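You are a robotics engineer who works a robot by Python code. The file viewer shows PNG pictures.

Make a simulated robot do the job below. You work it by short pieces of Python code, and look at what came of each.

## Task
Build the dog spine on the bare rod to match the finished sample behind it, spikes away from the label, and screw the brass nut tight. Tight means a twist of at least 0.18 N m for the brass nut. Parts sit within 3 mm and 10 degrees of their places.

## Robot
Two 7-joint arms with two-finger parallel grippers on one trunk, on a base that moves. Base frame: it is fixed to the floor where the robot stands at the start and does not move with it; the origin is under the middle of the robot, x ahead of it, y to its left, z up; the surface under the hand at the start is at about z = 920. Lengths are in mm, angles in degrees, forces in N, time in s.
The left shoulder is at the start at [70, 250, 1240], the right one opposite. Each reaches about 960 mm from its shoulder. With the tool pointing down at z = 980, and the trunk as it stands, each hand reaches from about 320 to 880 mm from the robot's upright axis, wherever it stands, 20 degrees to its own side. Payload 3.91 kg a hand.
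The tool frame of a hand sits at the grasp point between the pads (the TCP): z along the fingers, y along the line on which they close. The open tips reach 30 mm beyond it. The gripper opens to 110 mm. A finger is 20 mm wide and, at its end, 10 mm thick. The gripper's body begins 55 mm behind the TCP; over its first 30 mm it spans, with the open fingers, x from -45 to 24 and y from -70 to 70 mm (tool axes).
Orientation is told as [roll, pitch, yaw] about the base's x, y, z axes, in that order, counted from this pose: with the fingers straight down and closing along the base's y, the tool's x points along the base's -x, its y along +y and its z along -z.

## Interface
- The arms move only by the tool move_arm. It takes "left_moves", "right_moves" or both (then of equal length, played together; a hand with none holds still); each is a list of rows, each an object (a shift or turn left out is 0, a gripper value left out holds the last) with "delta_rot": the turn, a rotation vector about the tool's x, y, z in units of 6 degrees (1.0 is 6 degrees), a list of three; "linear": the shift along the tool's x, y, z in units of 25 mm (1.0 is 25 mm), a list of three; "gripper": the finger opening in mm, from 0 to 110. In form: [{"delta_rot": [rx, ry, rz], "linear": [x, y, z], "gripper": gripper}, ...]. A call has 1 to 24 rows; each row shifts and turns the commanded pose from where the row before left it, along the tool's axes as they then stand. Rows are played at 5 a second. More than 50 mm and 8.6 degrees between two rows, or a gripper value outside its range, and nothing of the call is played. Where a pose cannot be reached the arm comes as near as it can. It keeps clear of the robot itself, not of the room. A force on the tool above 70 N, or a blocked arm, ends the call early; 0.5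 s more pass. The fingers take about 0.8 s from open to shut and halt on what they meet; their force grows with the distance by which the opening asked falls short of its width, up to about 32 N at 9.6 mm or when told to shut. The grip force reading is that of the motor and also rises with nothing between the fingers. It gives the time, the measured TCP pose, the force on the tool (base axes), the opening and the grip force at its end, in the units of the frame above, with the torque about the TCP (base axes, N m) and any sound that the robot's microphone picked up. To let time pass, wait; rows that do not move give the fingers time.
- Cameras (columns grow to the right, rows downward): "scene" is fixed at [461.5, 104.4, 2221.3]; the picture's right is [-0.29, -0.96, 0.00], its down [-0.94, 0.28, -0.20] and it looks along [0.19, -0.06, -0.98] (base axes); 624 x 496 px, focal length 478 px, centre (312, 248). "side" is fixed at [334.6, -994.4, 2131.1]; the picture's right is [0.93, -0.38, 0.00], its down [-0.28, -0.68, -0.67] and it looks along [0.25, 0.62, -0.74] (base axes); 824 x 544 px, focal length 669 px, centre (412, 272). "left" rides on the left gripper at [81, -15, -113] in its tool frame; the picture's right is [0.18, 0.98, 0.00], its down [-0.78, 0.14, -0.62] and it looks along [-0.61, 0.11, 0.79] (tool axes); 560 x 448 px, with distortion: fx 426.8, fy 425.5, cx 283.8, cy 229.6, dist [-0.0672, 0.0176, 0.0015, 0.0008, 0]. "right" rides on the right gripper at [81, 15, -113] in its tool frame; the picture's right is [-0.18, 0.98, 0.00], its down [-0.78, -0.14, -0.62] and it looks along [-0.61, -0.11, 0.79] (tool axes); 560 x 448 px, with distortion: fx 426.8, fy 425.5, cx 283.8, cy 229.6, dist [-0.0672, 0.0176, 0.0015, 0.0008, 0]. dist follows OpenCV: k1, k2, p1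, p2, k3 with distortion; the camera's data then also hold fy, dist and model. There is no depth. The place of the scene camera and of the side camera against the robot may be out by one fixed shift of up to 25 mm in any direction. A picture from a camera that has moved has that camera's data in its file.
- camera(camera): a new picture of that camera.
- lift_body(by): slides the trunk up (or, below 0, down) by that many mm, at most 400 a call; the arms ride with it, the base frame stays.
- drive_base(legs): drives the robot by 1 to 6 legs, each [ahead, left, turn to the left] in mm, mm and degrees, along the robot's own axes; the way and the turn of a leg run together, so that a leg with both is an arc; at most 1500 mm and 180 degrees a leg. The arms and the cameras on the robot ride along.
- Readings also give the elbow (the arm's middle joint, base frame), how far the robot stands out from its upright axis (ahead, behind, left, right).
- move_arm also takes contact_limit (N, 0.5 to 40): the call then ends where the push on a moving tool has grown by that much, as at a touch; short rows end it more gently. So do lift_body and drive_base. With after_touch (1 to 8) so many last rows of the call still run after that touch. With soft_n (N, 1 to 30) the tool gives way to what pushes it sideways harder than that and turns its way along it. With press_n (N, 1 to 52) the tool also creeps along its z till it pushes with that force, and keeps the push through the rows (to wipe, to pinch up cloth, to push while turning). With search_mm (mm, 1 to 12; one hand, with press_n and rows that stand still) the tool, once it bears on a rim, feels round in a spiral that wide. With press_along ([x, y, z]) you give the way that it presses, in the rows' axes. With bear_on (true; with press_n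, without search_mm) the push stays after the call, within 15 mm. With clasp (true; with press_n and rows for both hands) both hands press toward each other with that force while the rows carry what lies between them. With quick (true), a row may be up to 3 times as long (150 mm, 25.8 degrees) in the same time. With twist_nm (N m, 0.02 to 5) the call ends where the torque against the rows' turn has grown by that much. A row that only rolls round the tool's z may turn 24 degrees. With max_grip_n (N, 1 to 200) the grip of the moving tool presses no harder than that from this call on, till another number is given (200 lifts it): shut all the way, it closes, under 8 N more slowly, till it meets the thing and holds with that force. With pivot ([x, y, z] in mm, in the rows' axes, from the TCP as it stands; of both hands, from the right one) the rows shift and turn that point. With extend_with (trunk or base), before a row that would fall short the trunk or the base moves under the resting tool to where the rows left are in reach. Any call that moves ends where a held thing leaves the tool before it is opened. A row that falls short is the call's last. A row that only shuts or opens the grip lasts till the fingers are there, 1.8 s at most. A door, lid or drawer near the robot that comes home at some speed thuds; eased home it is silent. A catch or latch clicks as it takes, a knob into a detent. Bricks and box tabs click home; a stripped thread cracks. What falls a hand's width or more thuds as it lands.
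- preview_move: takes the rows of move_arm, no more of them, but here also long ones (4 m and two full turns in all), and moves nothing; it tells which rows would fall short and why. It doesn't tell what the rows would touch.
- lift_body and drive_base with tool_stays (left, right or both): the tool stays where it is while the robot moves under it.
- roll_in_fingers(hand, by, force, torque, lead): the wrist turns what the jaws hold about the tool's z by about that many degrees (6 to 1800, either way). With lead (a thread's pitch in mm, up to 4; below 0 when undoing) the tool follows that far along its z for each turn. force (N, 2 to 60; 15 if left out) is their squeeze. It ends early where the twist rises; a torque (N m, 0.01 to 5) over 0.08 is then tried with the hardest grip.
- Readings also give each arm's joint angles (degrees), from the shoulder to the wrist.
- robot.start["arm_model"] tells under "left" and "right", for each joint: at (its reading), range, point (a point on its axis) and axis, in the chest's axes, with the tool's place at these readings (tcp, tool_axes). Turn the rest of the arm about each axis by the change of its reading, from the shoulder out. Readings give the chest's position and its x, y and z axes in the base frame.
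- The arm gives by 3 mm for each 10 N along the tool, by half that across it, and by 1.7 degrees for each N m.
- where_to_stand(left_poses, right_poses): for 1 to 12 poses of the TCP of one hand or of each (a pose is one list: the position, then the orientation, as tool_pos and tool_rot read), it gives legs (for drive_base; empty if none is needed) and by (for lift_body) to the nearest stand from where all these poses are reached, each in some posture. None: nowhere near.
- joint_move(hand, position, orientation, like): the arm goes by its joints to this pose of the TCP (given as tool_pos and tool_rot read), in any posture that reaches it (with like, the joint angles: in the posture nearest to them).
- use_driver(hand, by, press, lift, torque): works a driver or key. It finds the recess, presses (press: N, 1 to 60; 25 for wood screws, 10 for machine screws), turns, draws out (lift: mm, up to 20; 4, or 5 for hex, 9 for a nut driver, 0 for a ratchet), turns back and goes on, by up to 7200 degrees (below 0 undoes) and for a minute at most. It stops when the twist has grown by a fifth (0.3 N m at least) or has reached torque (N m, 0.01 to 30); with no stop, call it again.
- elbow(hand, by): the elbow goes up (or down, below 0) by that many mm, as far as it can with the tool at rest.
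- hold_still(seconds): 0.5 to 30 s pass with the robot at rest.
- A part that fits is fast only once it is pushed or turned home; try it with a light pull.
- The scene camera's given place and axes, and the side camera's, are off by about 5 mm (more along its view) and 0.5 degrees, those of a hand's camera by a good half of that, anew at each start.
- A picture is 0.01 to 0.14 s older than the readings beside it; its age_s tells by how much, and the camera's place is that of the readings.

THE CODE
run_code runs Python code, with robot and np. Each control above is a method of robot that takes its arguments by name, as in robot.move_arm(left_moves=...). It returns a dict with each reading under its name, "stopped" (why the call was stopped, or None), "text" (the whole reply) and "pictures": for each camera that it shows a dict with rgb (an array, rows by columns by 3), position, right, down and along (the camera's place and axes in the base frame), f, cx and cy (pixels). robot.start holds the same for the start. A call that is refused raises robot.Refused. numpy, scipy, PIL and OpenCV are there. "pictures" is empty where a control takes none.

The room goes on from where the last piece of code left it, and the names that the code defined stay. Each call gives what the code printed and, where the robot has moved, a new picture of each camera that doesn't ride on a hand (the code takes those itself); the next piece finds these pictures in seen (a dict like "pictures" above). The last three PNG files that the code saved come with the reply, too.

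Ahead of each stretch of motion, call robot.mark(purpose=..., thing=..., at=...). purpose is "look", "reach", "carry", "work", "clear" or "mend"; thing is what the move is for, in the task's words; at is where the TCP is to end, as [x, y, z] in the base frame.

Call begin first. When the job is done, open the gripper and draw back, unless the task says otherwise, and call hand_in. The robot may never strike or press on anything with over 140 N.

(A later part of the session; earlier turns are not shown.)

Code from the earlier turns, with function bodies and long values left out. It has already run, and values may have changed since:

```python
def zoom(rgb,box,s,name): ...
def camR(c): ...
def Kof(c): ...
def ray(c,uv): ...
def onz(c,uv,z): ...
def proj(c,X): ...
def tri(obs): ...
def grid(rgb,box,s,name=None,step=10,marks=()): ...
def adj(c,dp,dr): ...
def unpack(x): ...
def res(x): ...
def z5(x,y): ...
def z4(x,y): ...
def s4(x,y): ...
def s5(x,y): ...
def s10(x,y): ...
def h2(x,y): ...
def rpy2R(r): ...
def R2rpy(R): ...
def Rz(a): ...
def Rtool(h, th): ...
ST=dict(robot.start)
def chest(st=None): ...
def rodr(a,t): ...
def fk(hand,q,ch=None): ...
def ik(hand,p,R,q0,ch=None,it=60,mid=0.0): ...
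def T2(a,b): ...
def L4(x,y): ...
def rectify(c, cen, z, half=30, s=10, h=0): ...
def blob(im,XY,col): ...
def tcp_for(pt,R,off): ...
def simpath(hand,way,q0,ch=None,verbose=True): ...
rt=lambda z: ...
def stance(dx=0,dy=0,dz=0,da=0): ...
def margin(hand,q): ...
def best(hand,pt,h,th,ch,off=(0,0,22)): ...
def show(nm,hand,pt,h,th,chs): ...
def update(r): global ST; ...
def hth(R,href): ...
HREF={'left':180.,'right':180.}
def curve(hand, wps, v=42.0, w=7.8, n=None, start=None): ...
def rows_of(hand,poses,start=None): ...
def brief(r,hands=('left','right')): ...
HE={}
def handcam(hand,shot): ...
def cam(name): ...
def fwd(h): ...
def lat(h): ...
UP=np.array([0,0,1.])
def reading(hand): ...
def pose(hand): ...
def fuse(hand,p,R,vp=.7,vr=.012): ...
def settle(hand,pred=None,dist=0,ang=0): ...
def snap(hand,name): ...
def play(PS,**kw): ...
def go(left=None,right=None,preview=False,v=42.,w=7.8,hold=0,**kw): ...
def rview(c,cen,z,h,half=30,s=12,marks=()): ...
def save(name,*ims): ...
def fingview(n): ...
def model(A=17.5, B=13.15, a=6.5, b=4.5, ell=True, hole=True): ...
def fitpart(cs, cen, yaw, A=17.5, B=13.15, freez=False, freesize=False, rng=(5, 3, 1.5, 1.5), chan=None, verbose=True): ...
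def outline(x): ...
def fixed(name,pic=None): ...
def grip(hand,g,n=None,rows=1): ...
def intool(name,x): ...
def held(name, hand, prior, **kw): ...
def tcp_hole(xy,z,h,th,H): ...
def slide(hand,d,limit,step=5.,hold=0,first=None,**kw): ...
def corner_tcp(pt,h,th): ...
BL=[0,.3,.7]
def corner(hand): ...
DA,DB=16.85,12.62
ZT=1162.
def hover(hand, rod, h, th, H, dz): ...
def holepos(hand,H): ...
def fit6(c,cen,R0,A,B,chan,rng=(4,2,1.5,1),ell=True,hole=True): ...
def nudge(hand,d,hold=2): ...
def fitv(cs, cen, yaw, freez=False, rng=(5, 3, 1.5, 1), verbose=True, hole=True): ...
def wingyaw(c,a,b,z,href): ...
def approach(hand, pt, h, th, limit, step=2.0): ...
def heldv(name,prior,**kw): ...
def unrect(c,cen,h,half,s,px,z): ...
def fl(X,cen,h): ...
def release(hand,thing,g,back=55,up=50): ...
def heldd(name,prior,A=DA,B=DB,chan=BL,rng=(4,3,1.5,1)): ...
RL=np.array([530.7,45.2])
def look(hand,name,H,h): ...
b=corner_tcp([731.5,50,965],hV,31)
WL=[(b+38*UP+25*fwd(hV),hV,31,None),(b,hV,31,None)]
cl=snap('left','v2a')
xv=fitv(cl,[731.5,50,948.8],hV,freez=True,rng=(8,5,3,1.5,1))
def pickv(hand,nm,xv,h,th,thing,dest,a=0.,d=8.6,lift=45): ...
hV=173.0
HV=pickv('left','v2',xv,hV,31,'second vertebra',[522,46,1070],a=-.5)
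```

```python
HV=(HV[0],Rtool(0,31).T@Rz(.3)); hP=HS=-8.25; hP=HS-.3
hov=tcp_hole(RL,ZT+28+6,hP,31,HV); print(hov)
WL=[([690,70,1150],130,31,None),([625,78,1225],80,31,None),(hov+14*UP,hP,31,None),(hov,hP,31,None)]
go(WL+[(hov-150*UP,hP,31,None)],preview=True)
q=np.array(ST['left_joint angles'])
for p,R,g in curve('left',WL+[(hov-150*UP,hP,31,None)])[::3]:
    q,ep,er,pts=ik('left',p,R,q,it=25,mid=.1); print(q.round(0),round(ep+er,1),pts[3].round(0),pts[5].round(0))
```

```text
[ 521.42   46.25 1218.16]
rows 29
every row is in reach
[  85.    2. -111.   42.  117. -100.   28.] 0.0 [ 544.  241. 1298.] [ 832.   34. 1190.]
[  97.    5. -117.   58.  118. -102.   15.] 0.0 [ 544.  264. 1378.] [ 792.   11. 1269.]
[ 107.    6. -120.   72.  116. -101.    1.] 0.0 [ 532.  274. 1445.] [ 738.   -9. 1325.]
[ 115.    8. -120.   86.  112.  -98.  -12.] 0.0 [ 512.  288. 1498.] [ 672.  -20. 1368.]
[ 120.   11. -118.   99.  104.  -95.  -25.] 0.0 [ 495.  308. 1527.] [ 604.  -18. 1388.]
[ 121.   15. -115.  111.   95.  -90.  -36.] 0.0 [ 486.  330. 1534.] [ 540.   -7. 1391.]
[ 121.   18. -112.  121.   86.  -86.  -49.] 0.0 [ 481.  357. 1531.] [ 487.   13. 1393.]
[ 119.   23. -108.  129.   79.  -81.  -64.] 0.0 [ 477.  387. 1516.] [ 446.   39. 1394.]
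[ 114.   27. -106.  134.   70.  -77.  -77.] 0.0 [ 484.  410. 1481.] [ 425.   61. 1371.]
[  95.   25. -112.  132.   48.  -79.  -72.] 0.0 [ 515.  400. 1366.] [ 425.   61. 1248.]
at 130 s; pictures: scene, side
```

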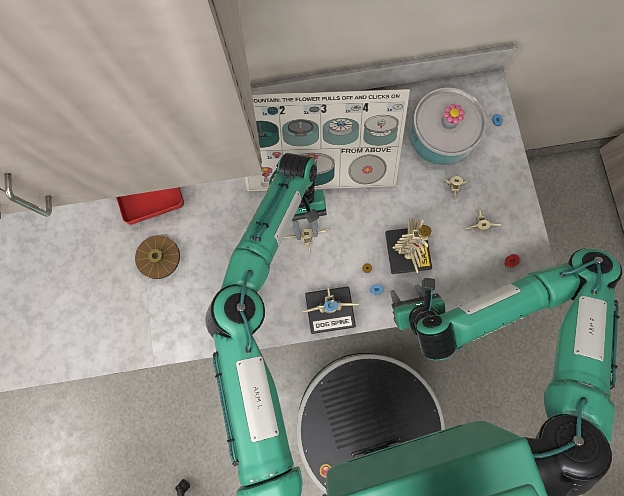

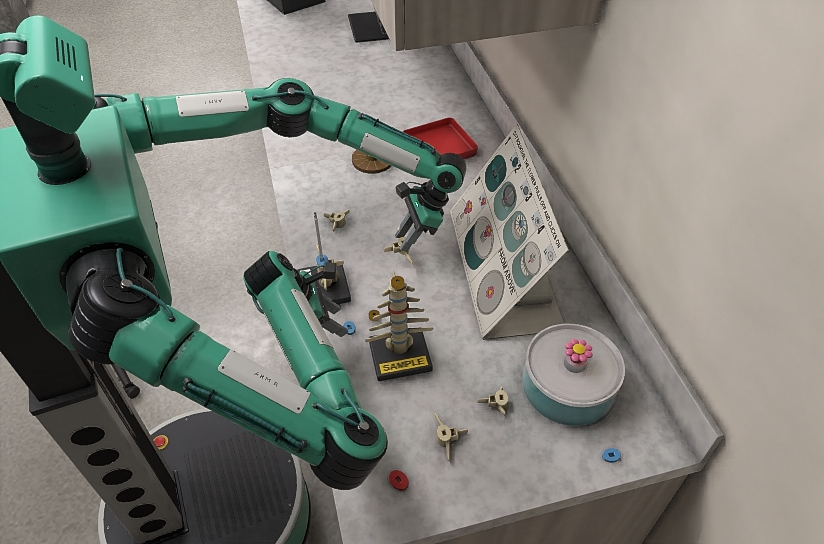

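```python
r=go(WL,hold=2)
U=look('left','v2e',HV,HS); x,_=heldv('v2e',HV,freez=True,rng=(2,1.5,1))
```

```text
left reading-plan [-0.82 -0.85 -1.76] [ 0.15 -0.12  0.15]
left [ 521.04   45.85 1217.34] h,th [-8.45 31.07] roll -0.11 F [0.3, -0.6, -0.4] T [0.0, 0.0, -0.01] gap 33.2 24.7 q [ 117.   25. -107.  134.   72.  -75.  -76.] elb [ 477.  406. 1502.]
   left joints allow a turn about the tool's z of: [100.0, -260.0]
hole [ 530.3    44.61 1194.56] cam [ 1.71 15.68] 158.00922462685958
fitv [ 530.27   44.8  1195.51   -8.51] resid 0.08
in tool [-2.98 -0.52 22.96]
at 137 s; pictures: scene, side, a.png
```

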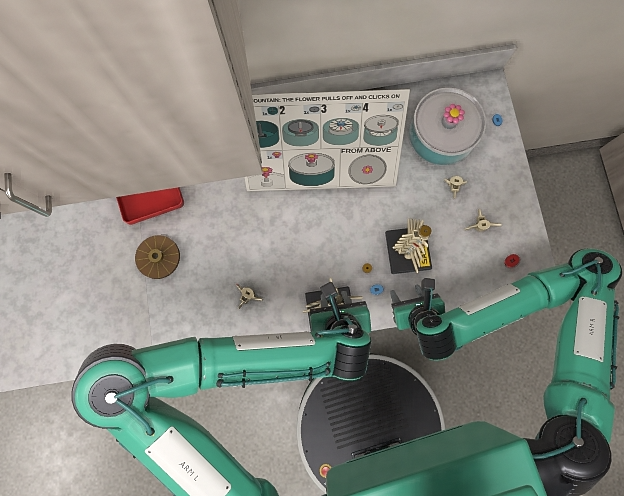

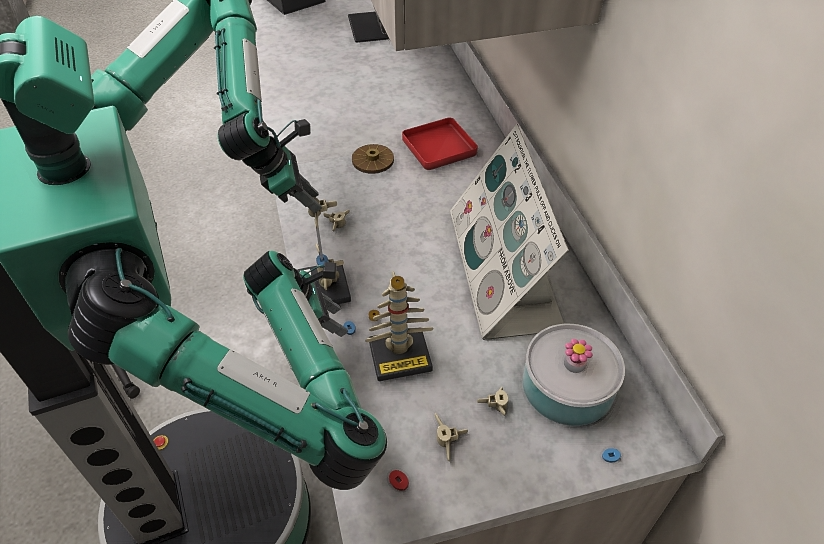

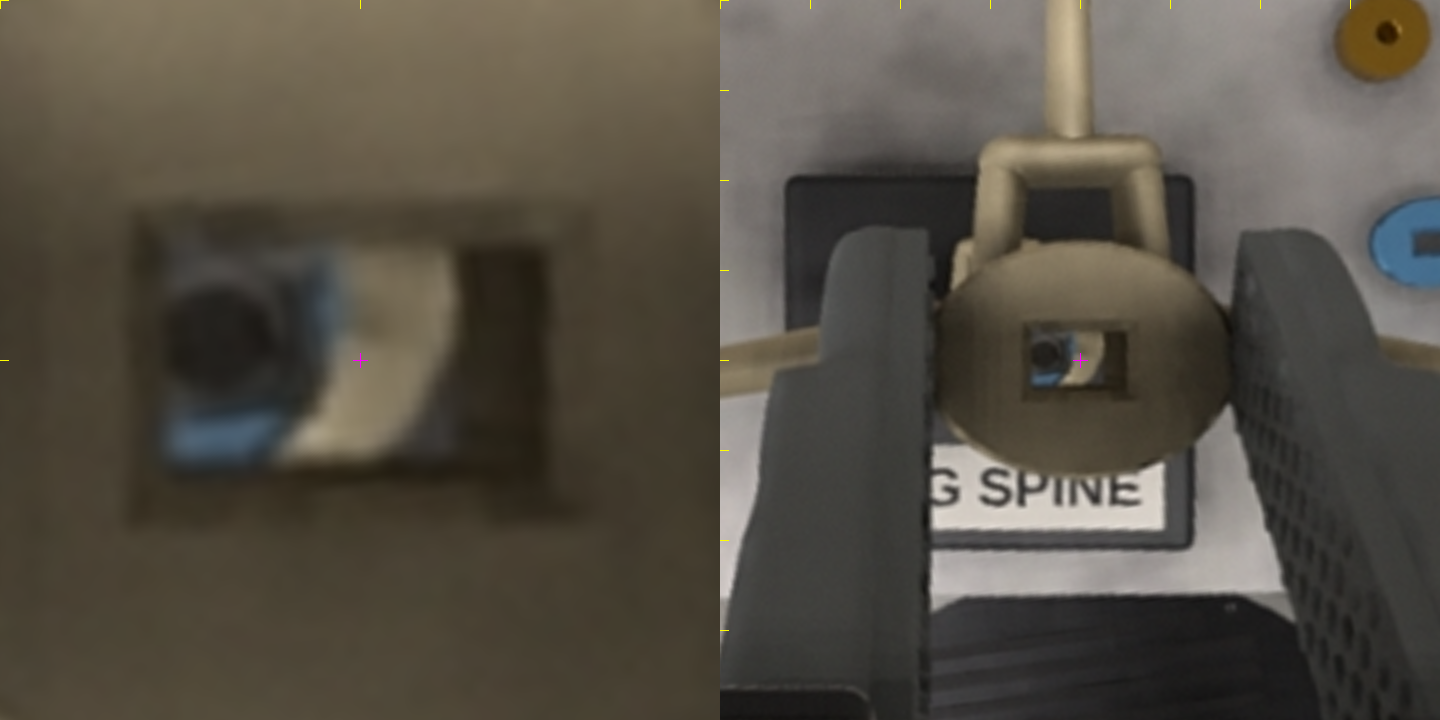

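```python
r=slide('left',[0,0,-17],6,step=2,hold=2,first=.7*fwd(HS)+1.6*lat(HS))
U=look('left','v2f',HV,HS)
```

```text
left reading-plan [ 0.59 -1.38  0.38] [ 0.05 -0.04  0.05]
left [ 522.06   46.73 1199.81] h,th [-8.43 31.08] roll -0.14 F [-0.6, 0.6, -0.8] T [0.01, 0.02, 0.0] gap 33.2 25.7 q [ 116.   25. -109.  135.   70.  -74.  -74.] elb [ 482.  399. 1492.]
   left joints allow a turn about the tool's z of: [120.0, -270.0]
hole [ 531.29   45.42 1177.76] cam [ 1.66 15.61] 158.0160502657277
at 139 s; pictures: scene, side, a.png
```

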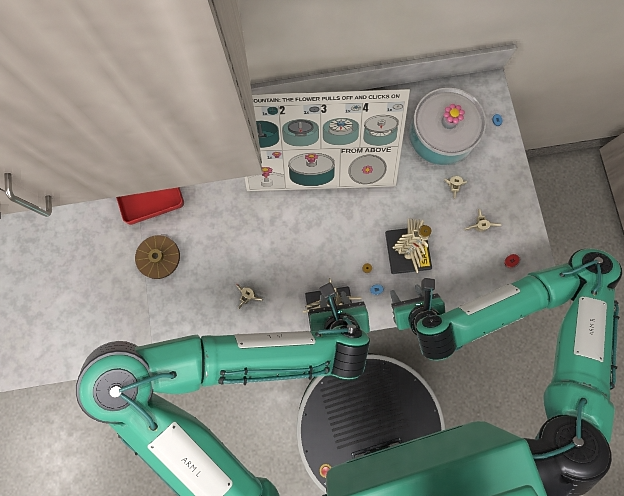

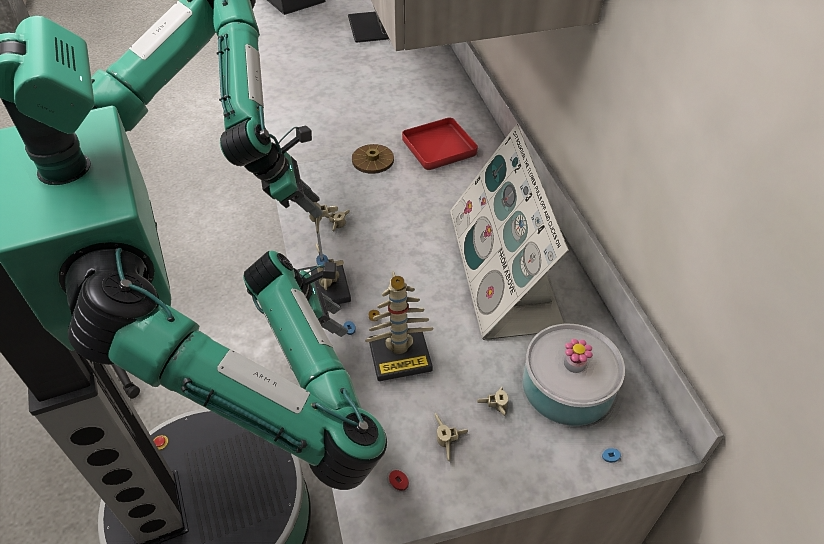

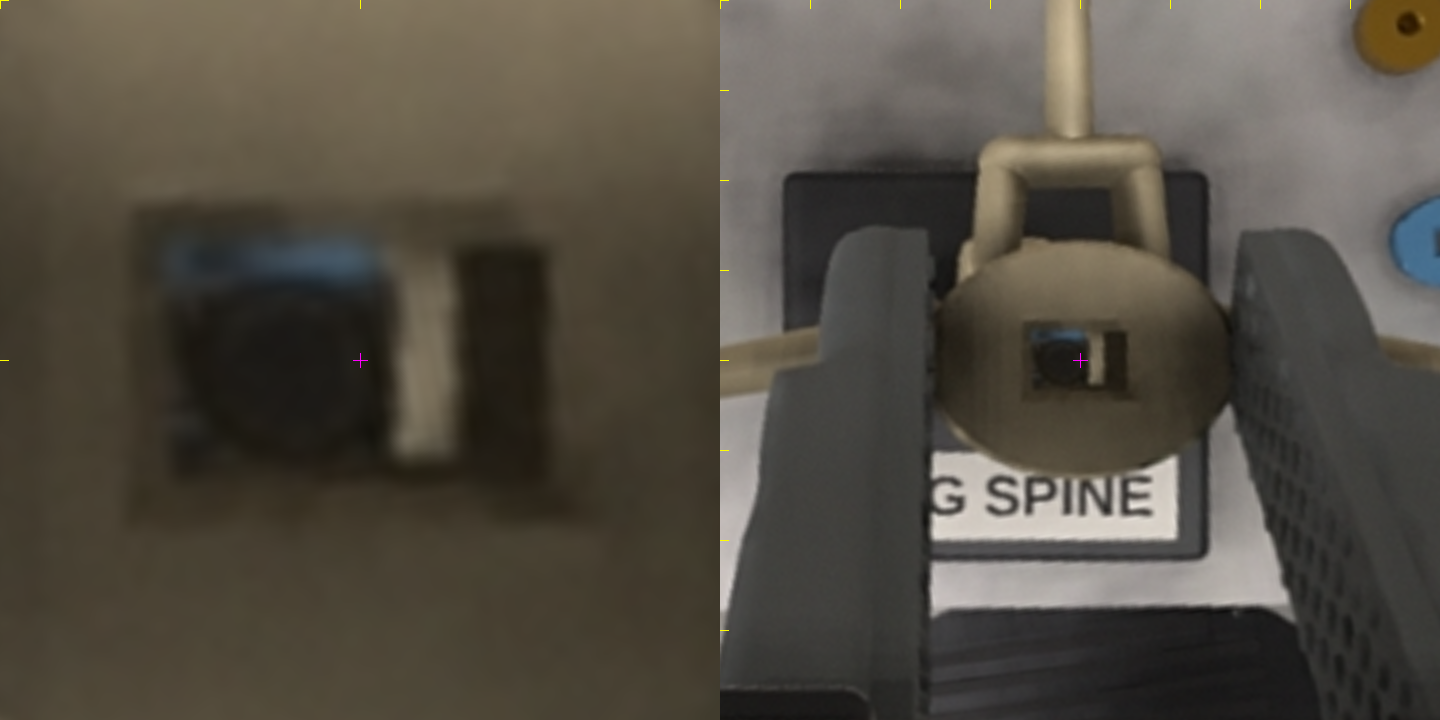

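```python
r=slide('left',[0,0,-36],7,step=3,hold=3,first=-.6*fwd(HS)+.7*lat(HS))
U=look('left','v2g',HV,HS)
```

```text
left reading-plan [ 0.42 -0.58 -0.11] [0.05 0.07 0.03]
left [ 521.56   47.07 1163.89] h,th [-8.42 31.06] roll -0.15 F [-1.2, 0.2, -1.3] T [0.04, 0.06, -0.02] gap 33.2 25.8 q [ 112.   24. -112.  135.   63.  -74.  -72.] elb [ 497.  393. 1470.]
   left joints allow a turn about the tool's z of: [130.0, -270.0]
hole [ 531.02   45.94 1141.83] cam [ 1.73 15.59] 158.01825773281712
at 143 s; pictures: scene, side, a.png
```

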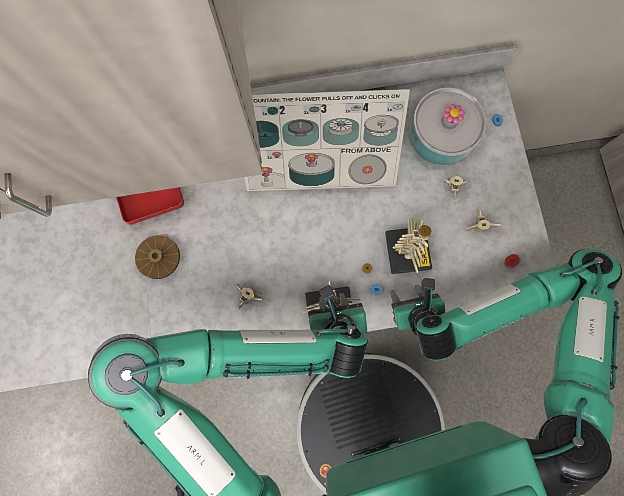

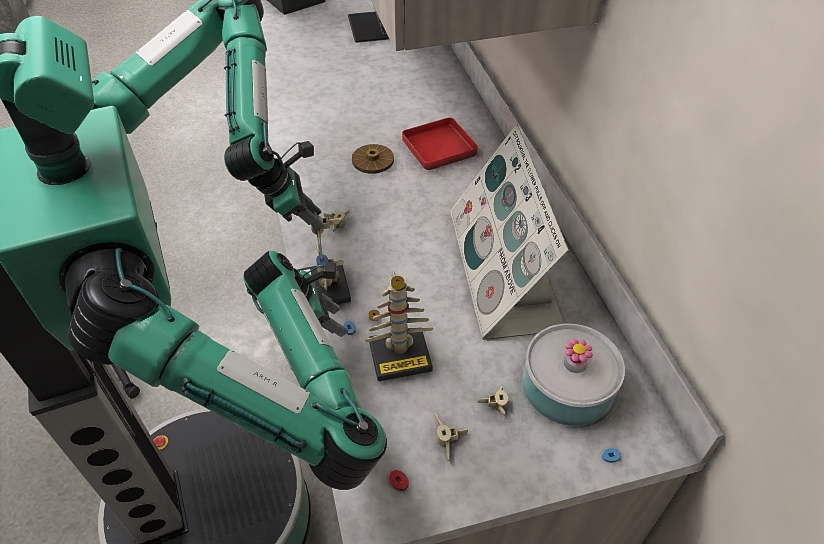

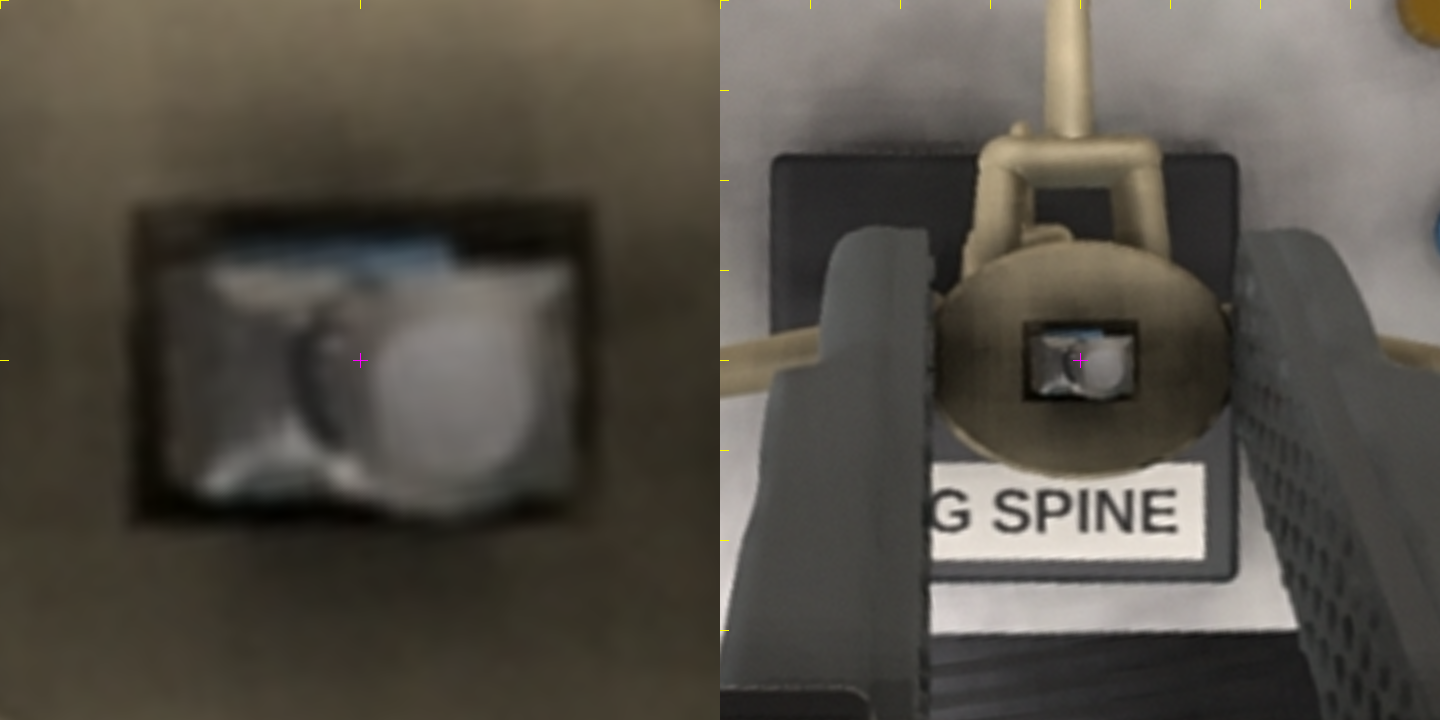

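```python
r=slide('left',[0,0,-97],9,step=5,first=-.7*fwd(HS))
cl=snap('left','v2h'); print(holepos('left',HV)); zoom(cl['rgb'],(0,0,560,320),2,'left.png')
```

```text
left reading-plan [ 0.28 -1.02  1.32] [-0.18 -0.22  0.02]
left [ 521.1    46.73 1067.36] h,th [-8.41 31.14] roll -0.10 F [0.4, 0.2, 4.2] T [0.02, -0.05, 0.01] gap 33.2 25.0 q [ 100.   21. -120.  132.   47.  -74.  -66.] elb [ 522.  376. 1398.]
   left joints allow a turn about the tool's z of: [140.0, -340.0]
[ 530.37   45.68 1045.5 ]
at 147 s; pictures: scene, side, left.png
```

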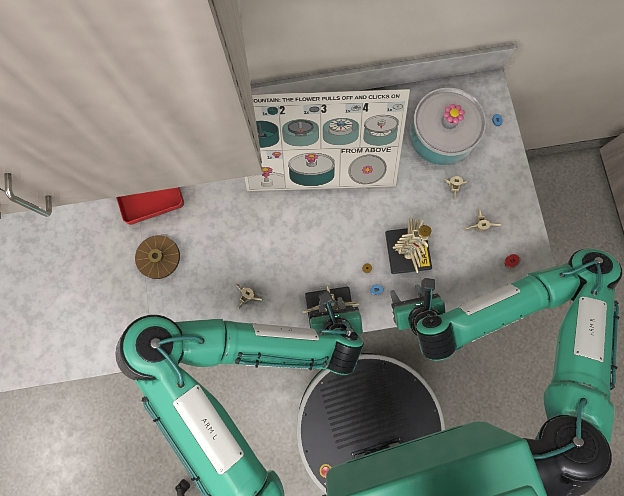

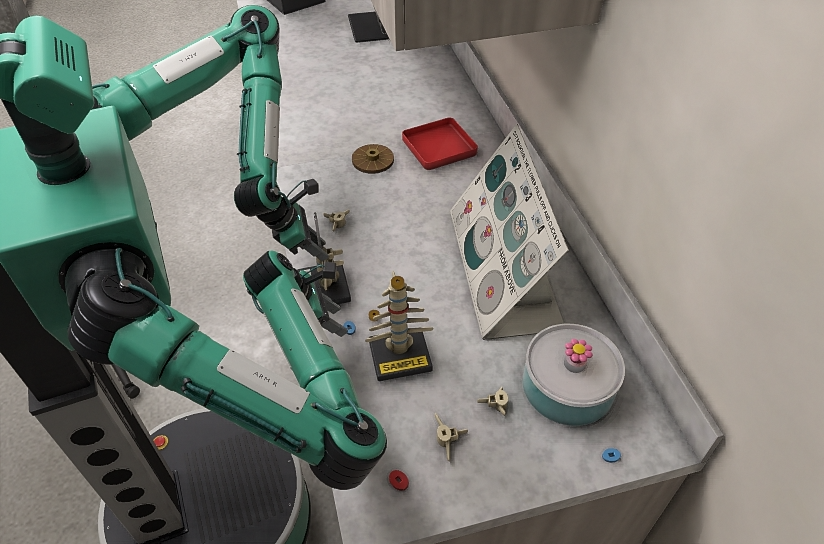

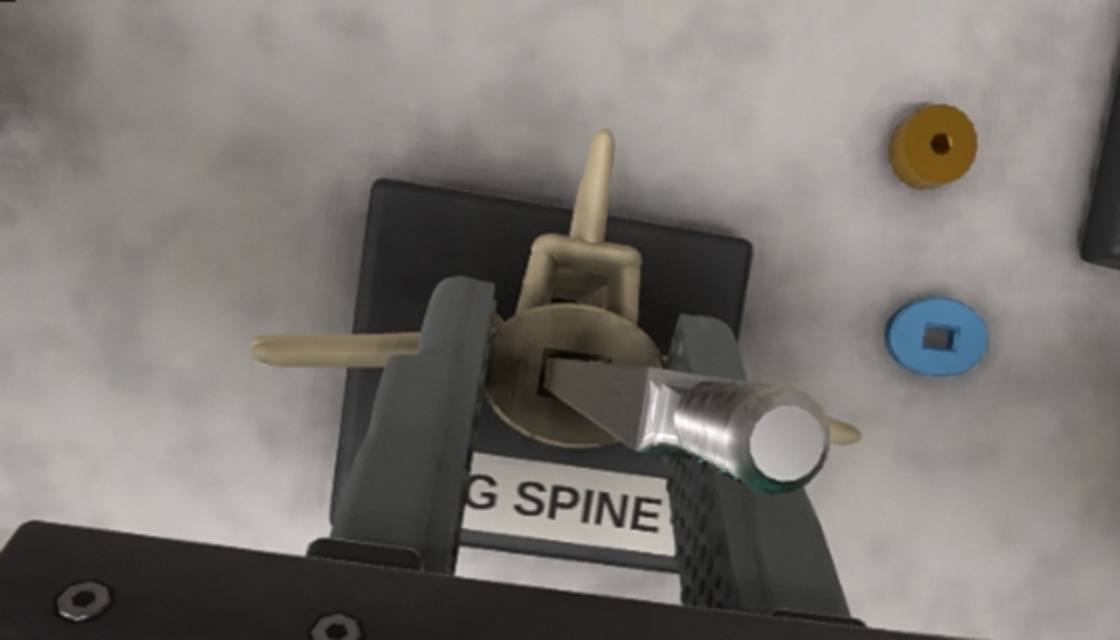

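```python
r=release('left','second vertebra',52,back=45,up=30)
print('rail end',onz(HE['right'],h2(1060,487),-55),onz(HE['left'],h2(25,520),-55))
xn=fitpart(cam('bn1'),[541.5,-92.5,926],-4,A=DA,B=DB,rng=(8,4,2,1),chan=BL)
Sc,Dc=fixed('scene',robot.camera(camera='scene')['pictures']['scene']),fixed('side',robot.camera(camera='side')['pictures']['side'])
pr,Rr=pose('right')
mk=lambda c:[proj(c,pr+Rr@np.array(v)) for v in [(24,56,-55),(24,-56,-55),(24,70,-55),(24,-70,-55),(-45,-56,-55),(-45,-70,-55)]]
save('a.png',grid(Sc['rgb'],(380,265,460,365),8,None,20,mk(Sc)),grid(Dc['rgb'],(280,250,360,350),8,None,20,mk(Dc)))
```

```text
left [ 521.03   46.67 1067.65] h,th [-8.41 31.14] roll -0.10 F [1.0, 0.9, 1.1] T [0.02, -0.02, -0.01] gap 52.1 0.3 q [ 100.   21. -120.  132.   47.  -74.  -66.] elb [ 522.  376. 1398.]
   left joints allow a turn about the tool's z of: [140.0, -340.0]
   left reading-plan [ 1.49  2.14 -0.55] [-0.02 -0.16  0.01]
left [ 476.86   53.76 1097.52] h,th [-8.41 31.19] roll -0.00 F [-0.1, -0.1, -0.9] T [0.01, -0.02, 0.03] gap 52.1 0.1 q [ 103.   21. -118.  140.   50.  -80.  -61.] elb [ 518.  378. 1413.]
   left joints allow a turn about the tool's z of: [150.0, -270.0]
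rail end [ 22.5   53.69 -55.  ] [ 21.66 -55.56 -55.  ]
fit [543.65 -90.92 926.    -5.48  16.85  12.62   6.61   4.48] median resid 0.12
at 149 s; pictures: scene, side, a.png
```

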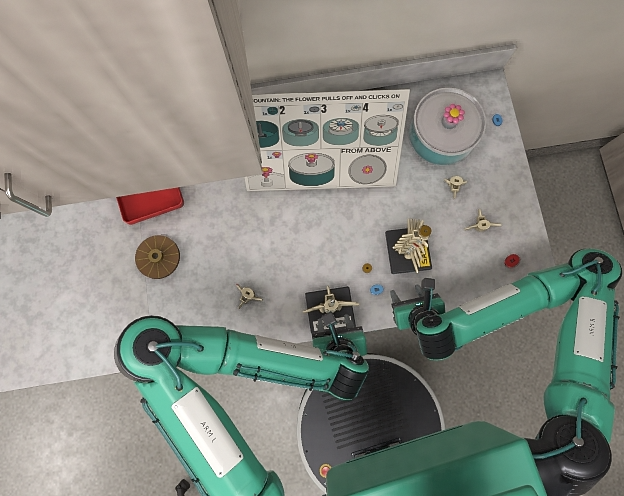

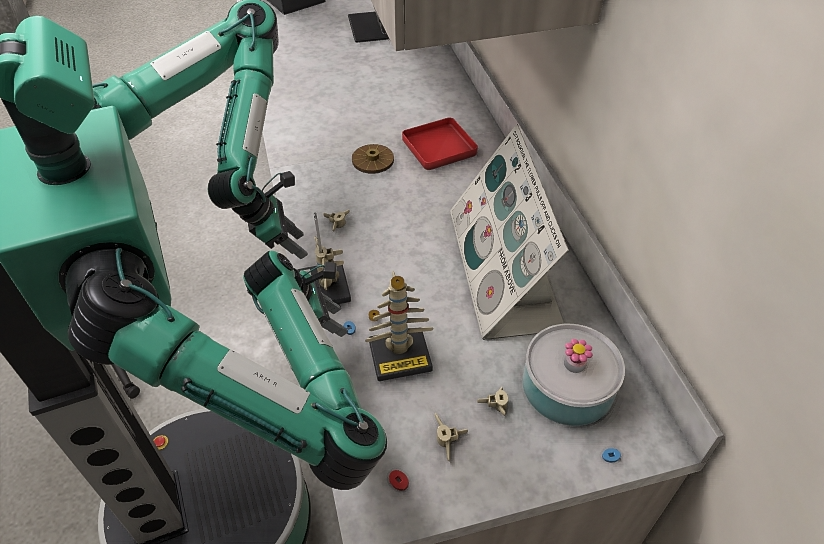

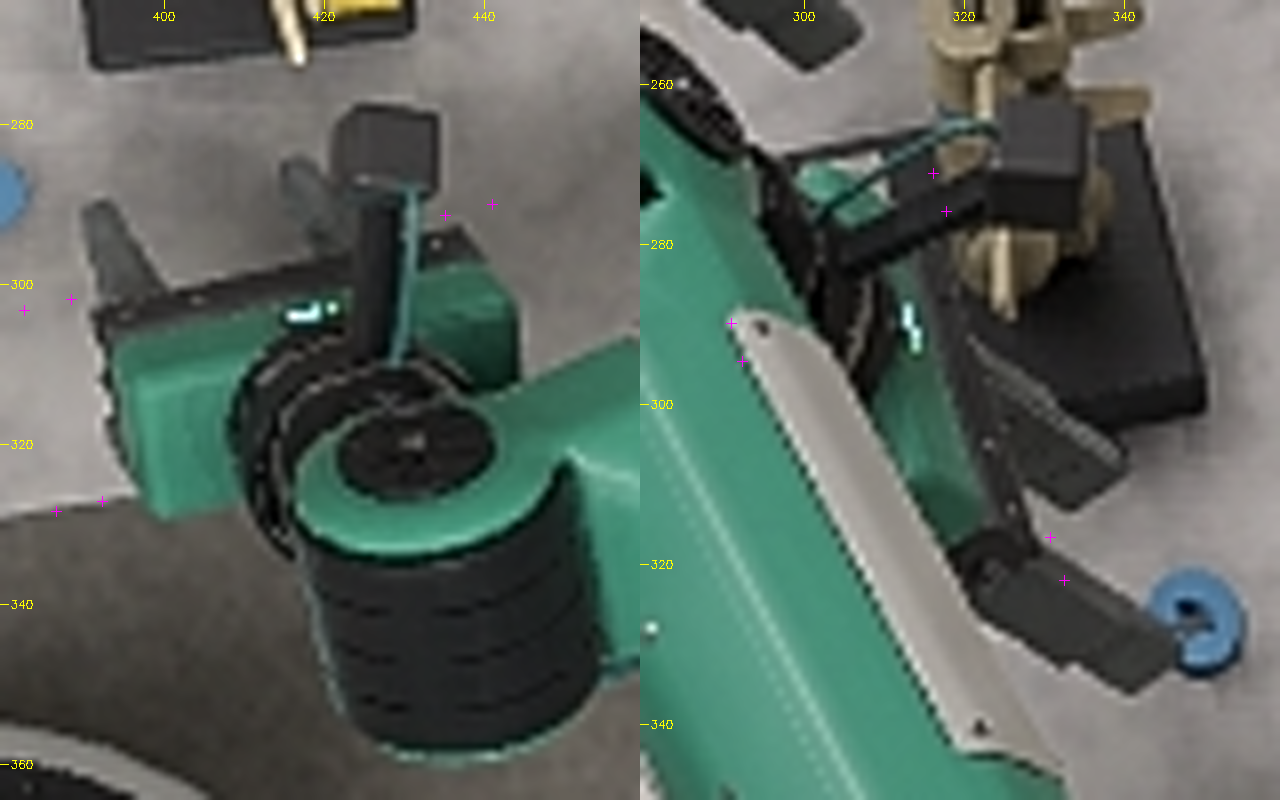

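```python
h4=132.6; v4pre=corner_tcp([630.5,243,990],h4,31)
hB=xn[3]; b=corner_tcp(np.r_[xn[:2],942],hB,32)
WL=[([490,170,1115],12,31,None),([570,262,1085],72,31,None),(v4pre,h4,31,None)]
WR=[(b+32*UP-14*lat(hB)-8*fwd(hB),hB,32,None),(b-1.0*lat(hB),hB,32,None)]
go(WL,WR,preview=True)
robot.mark(purpose='reach',thing='blue disc',at=(b-22*UP).tolist())
r=go(WL,WR)
c=snap('right','bn2'); zoom(c['rgb'],(0,0,560,320),2,'right.png')
cl=snap('left','v4a'); zoom(cl['rgb'],(0,0,560,320),2,'left.png')
xb=fitpart(c,xn[:3],hB,A=DA,B=DB,freez=True,rng=(8,4,2,1,1),chan=BL)
save('a.png',rview(c,xb,xb[2],hB,35,10,outline(xb)))
```

```text
rows 20
left hand would fall short: row 3 (row 3: joint 4 at its end (1 is at the shoulder); short by 12.0 mm and 2.0 degrees; another posture of the arm reaches the last pose; with extend_with the robot looks for a place from which the rows are in reach)
   left reading-plan [-147.46  -95.34   90.53] [  -0.27    0.33 -127.7 ]
   right reading-plan [-33.77 -38.49  67.16] [-0.15 -0.69  0.93]
left [ 487.7  142.6 1111.4] h,th [ 4.9 30.7] roll -0.17 F [0.4, 1.4, 1.0] T [-0.03, 0.0, 0.0] gap 52.1 0.0 q [ 106.   34. -120.  144.   52.  -82.  -59.] elb [ 477.  462. 1426.]
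right [ 502.4 -129.7 1039.9] h,th [-4.55 32.7 ] roll 0.08 F [-0.8, 0.4, 0.4] T [0.01, -0.02, -0.02] gap 52.4 0.0 q [  59.   40.  -88.  138. -152.  101.   96.] elb [ 420. -492. 1175.]
   left hand out of reach, approached as far as the arm can: row 3 (row 3: joint 4 at its end (1 is at the shoulder); short by 11.0 mm and 2.0 degrees) | left joints allow a turn about the tool's z of: [130.0, -260.0] | right joints allow a turn about the tool's z of: [100.0, -320.0]
fit [542.14 -91.08 925.89  -4.75  16.85  12.62   6.47   4.5 ] median resid 0.10
at 151 s; pictures: scene, side, right.png, left.png, a.png
```

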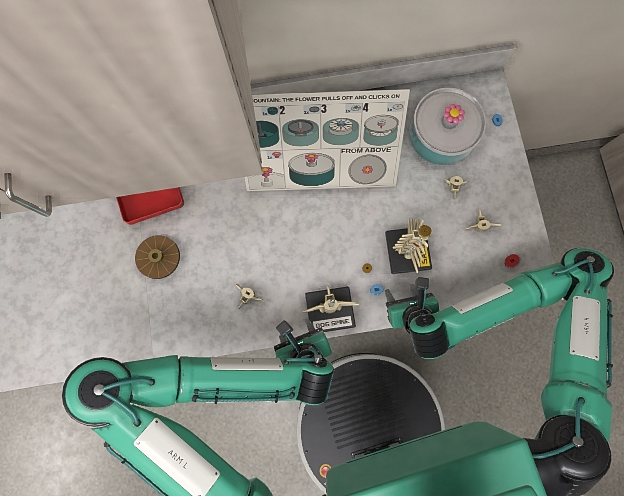

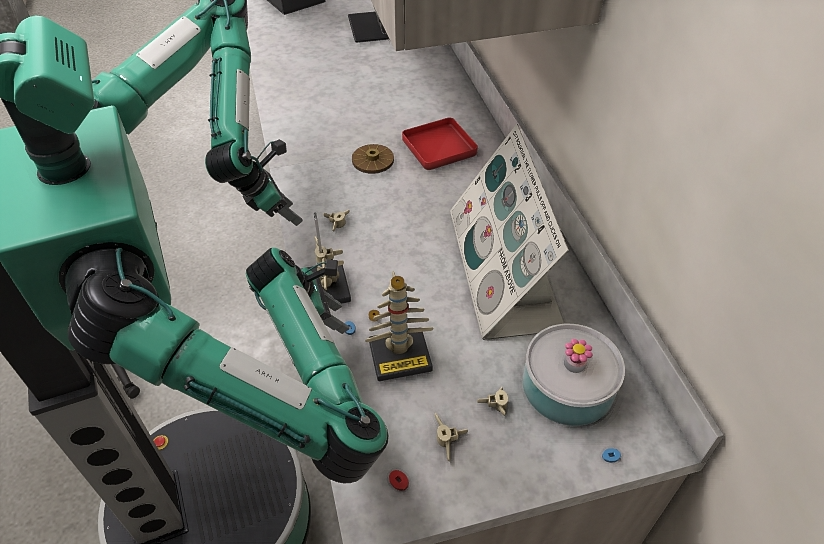

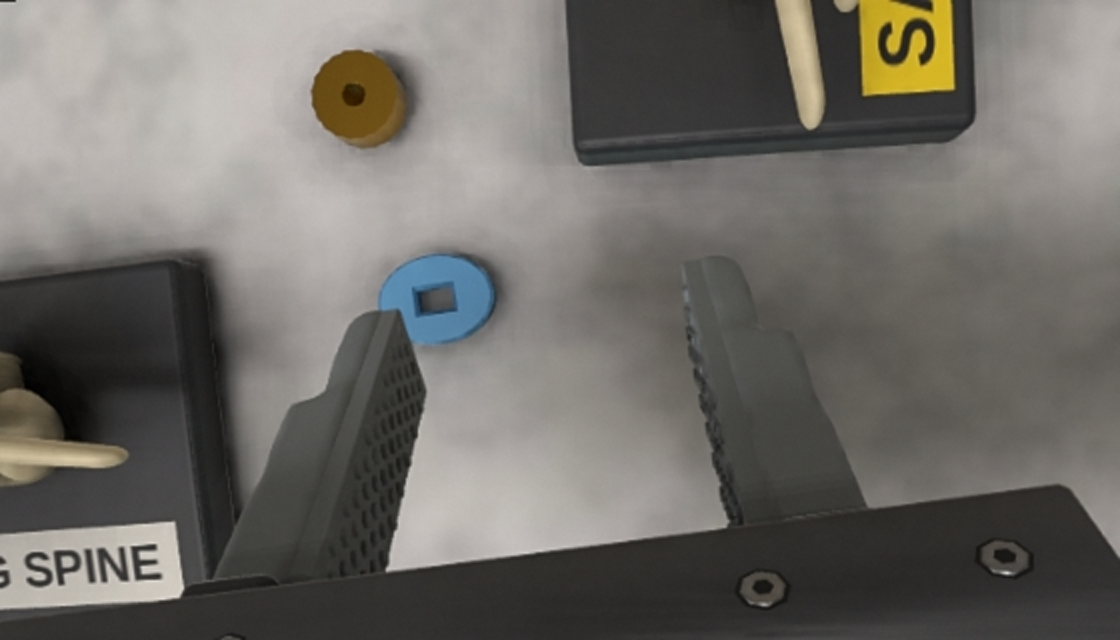

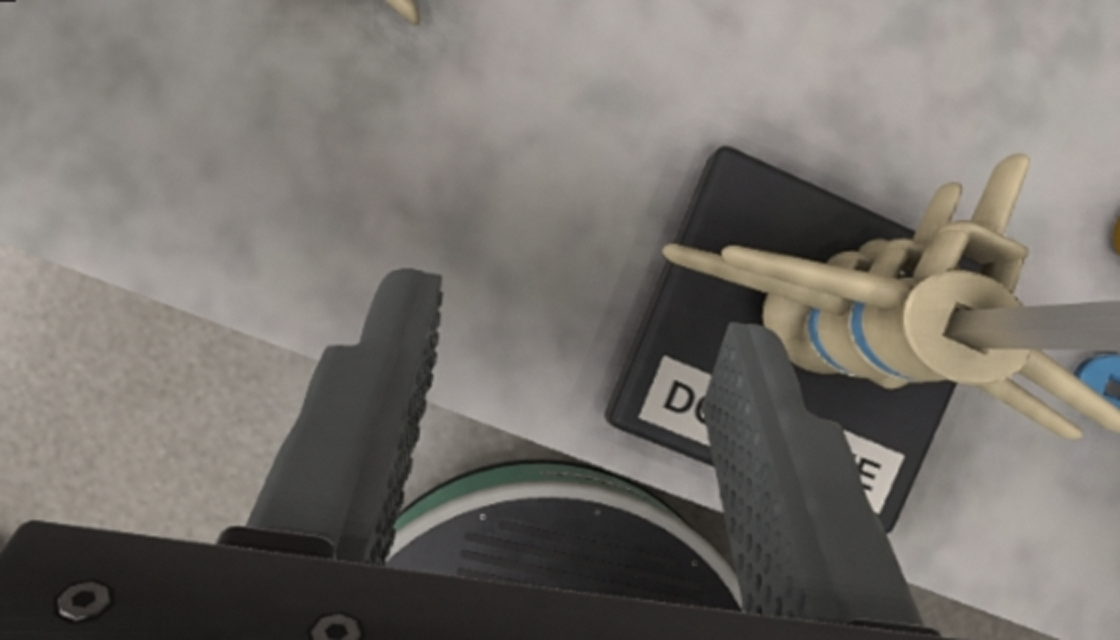

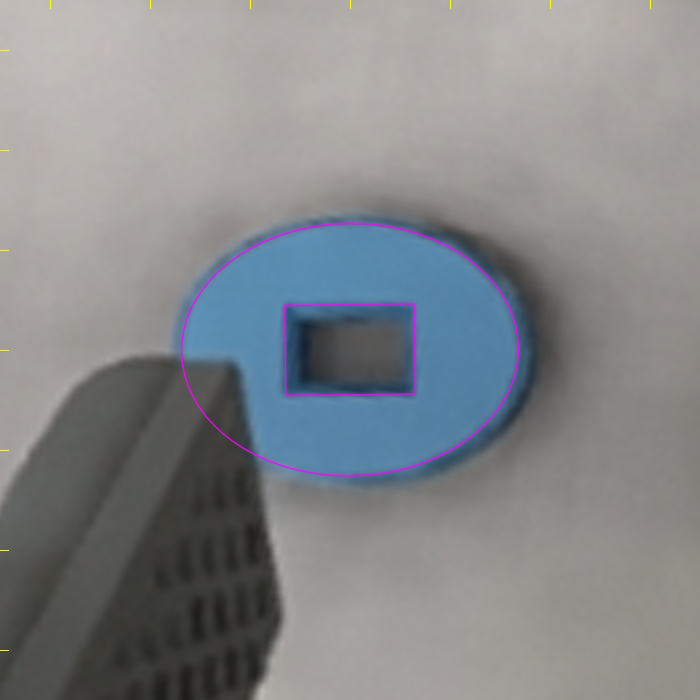

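```python
HREF['left']=5.
def safe(left=None,right=None,v=42.,w=7.8,**kw):
    W={h:x for h,x in (('left',left),('right',right)) if x}
    N=max(len(curve(h,x,v,w)) for h,x in W.items()); k=int(np.ceil(N/24))
    t=robot.preview_move(**{h+'_moves':rows_of(h,curve(h,x,v,w,N)[::-1][::k][::-1]) for h,x in W.items()})['text']
    if 'every row is in reach' not in t: raise RuntimeError(t)
    return go(left,right,v=v,w=w,**kw)
hB=xb[3]; b=corner_tcp(np.r_[xb[:2],942],hB,32)
WL=[([540,190,1105],30,31,None),([595,250,1070],85,31,None),(v4pre,h4,31,None)]
WR=[(b+32*UP-14*lat(hB)-8*fwd(hB),hB,32,None),(b-1.0*lat(hB),hB,32,None)]
r=safe(WL,WR)
c=snap('right','bn3'); zoom(c['rgb'],(0,0,560,320),2,'right.png')
cl=snap('left','v4a'); zoom(cl['rgb'],(0,0,560,320),2,'left.png')
xb=fitpart(c,xb[:3],hB,A=DA,B=DB,freez=True,rng=(8,4,2,1,1),chan=BL)
save('a.png',rview(c,xb,xb[2],hB,35,10,outline(xb)))
```

```text
left reading-plan [ 0.84 -1.74 -2.57] [-0.02 -0.13  0.15]
   right reading-plan [ 0.34 -0.54  0.66] [-0.01 -0.1   0.25]
left [ 635.62  236.98 1019.46] h,th [132.71  30.93] roll 0.06 F [0.2, -0.1, 0.8] T [-0.02, -0.03, 0.01] gap 52.1 0.1 q [  89.   31. -112.   89.   95.  -97.   10.] elb [ 497.  442. 1329.]
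right [534.8  -91.68 973.01] h,th [-4.62 32.05] roll -0.00 F [-0.6, -0.2, 0.1] T [0.01, -0.01, -0.05] gap 52.4 0.1 q [  55.   34.  -91.  126. -157.   94.   96.] elb [ 429. -454. 1145.]
   left joints allow a turn about the tool's z of: [180.0, -160.0] | right joints allow a turn about the tool's z of: [90.0, -320.0]
fit [541.66 -91.83 935.28  -5.56  16.85  12.62   6.28   4.33] median resid 0.09
at 155 s; pictures: scene, side, right.png, left.png, a.png
```

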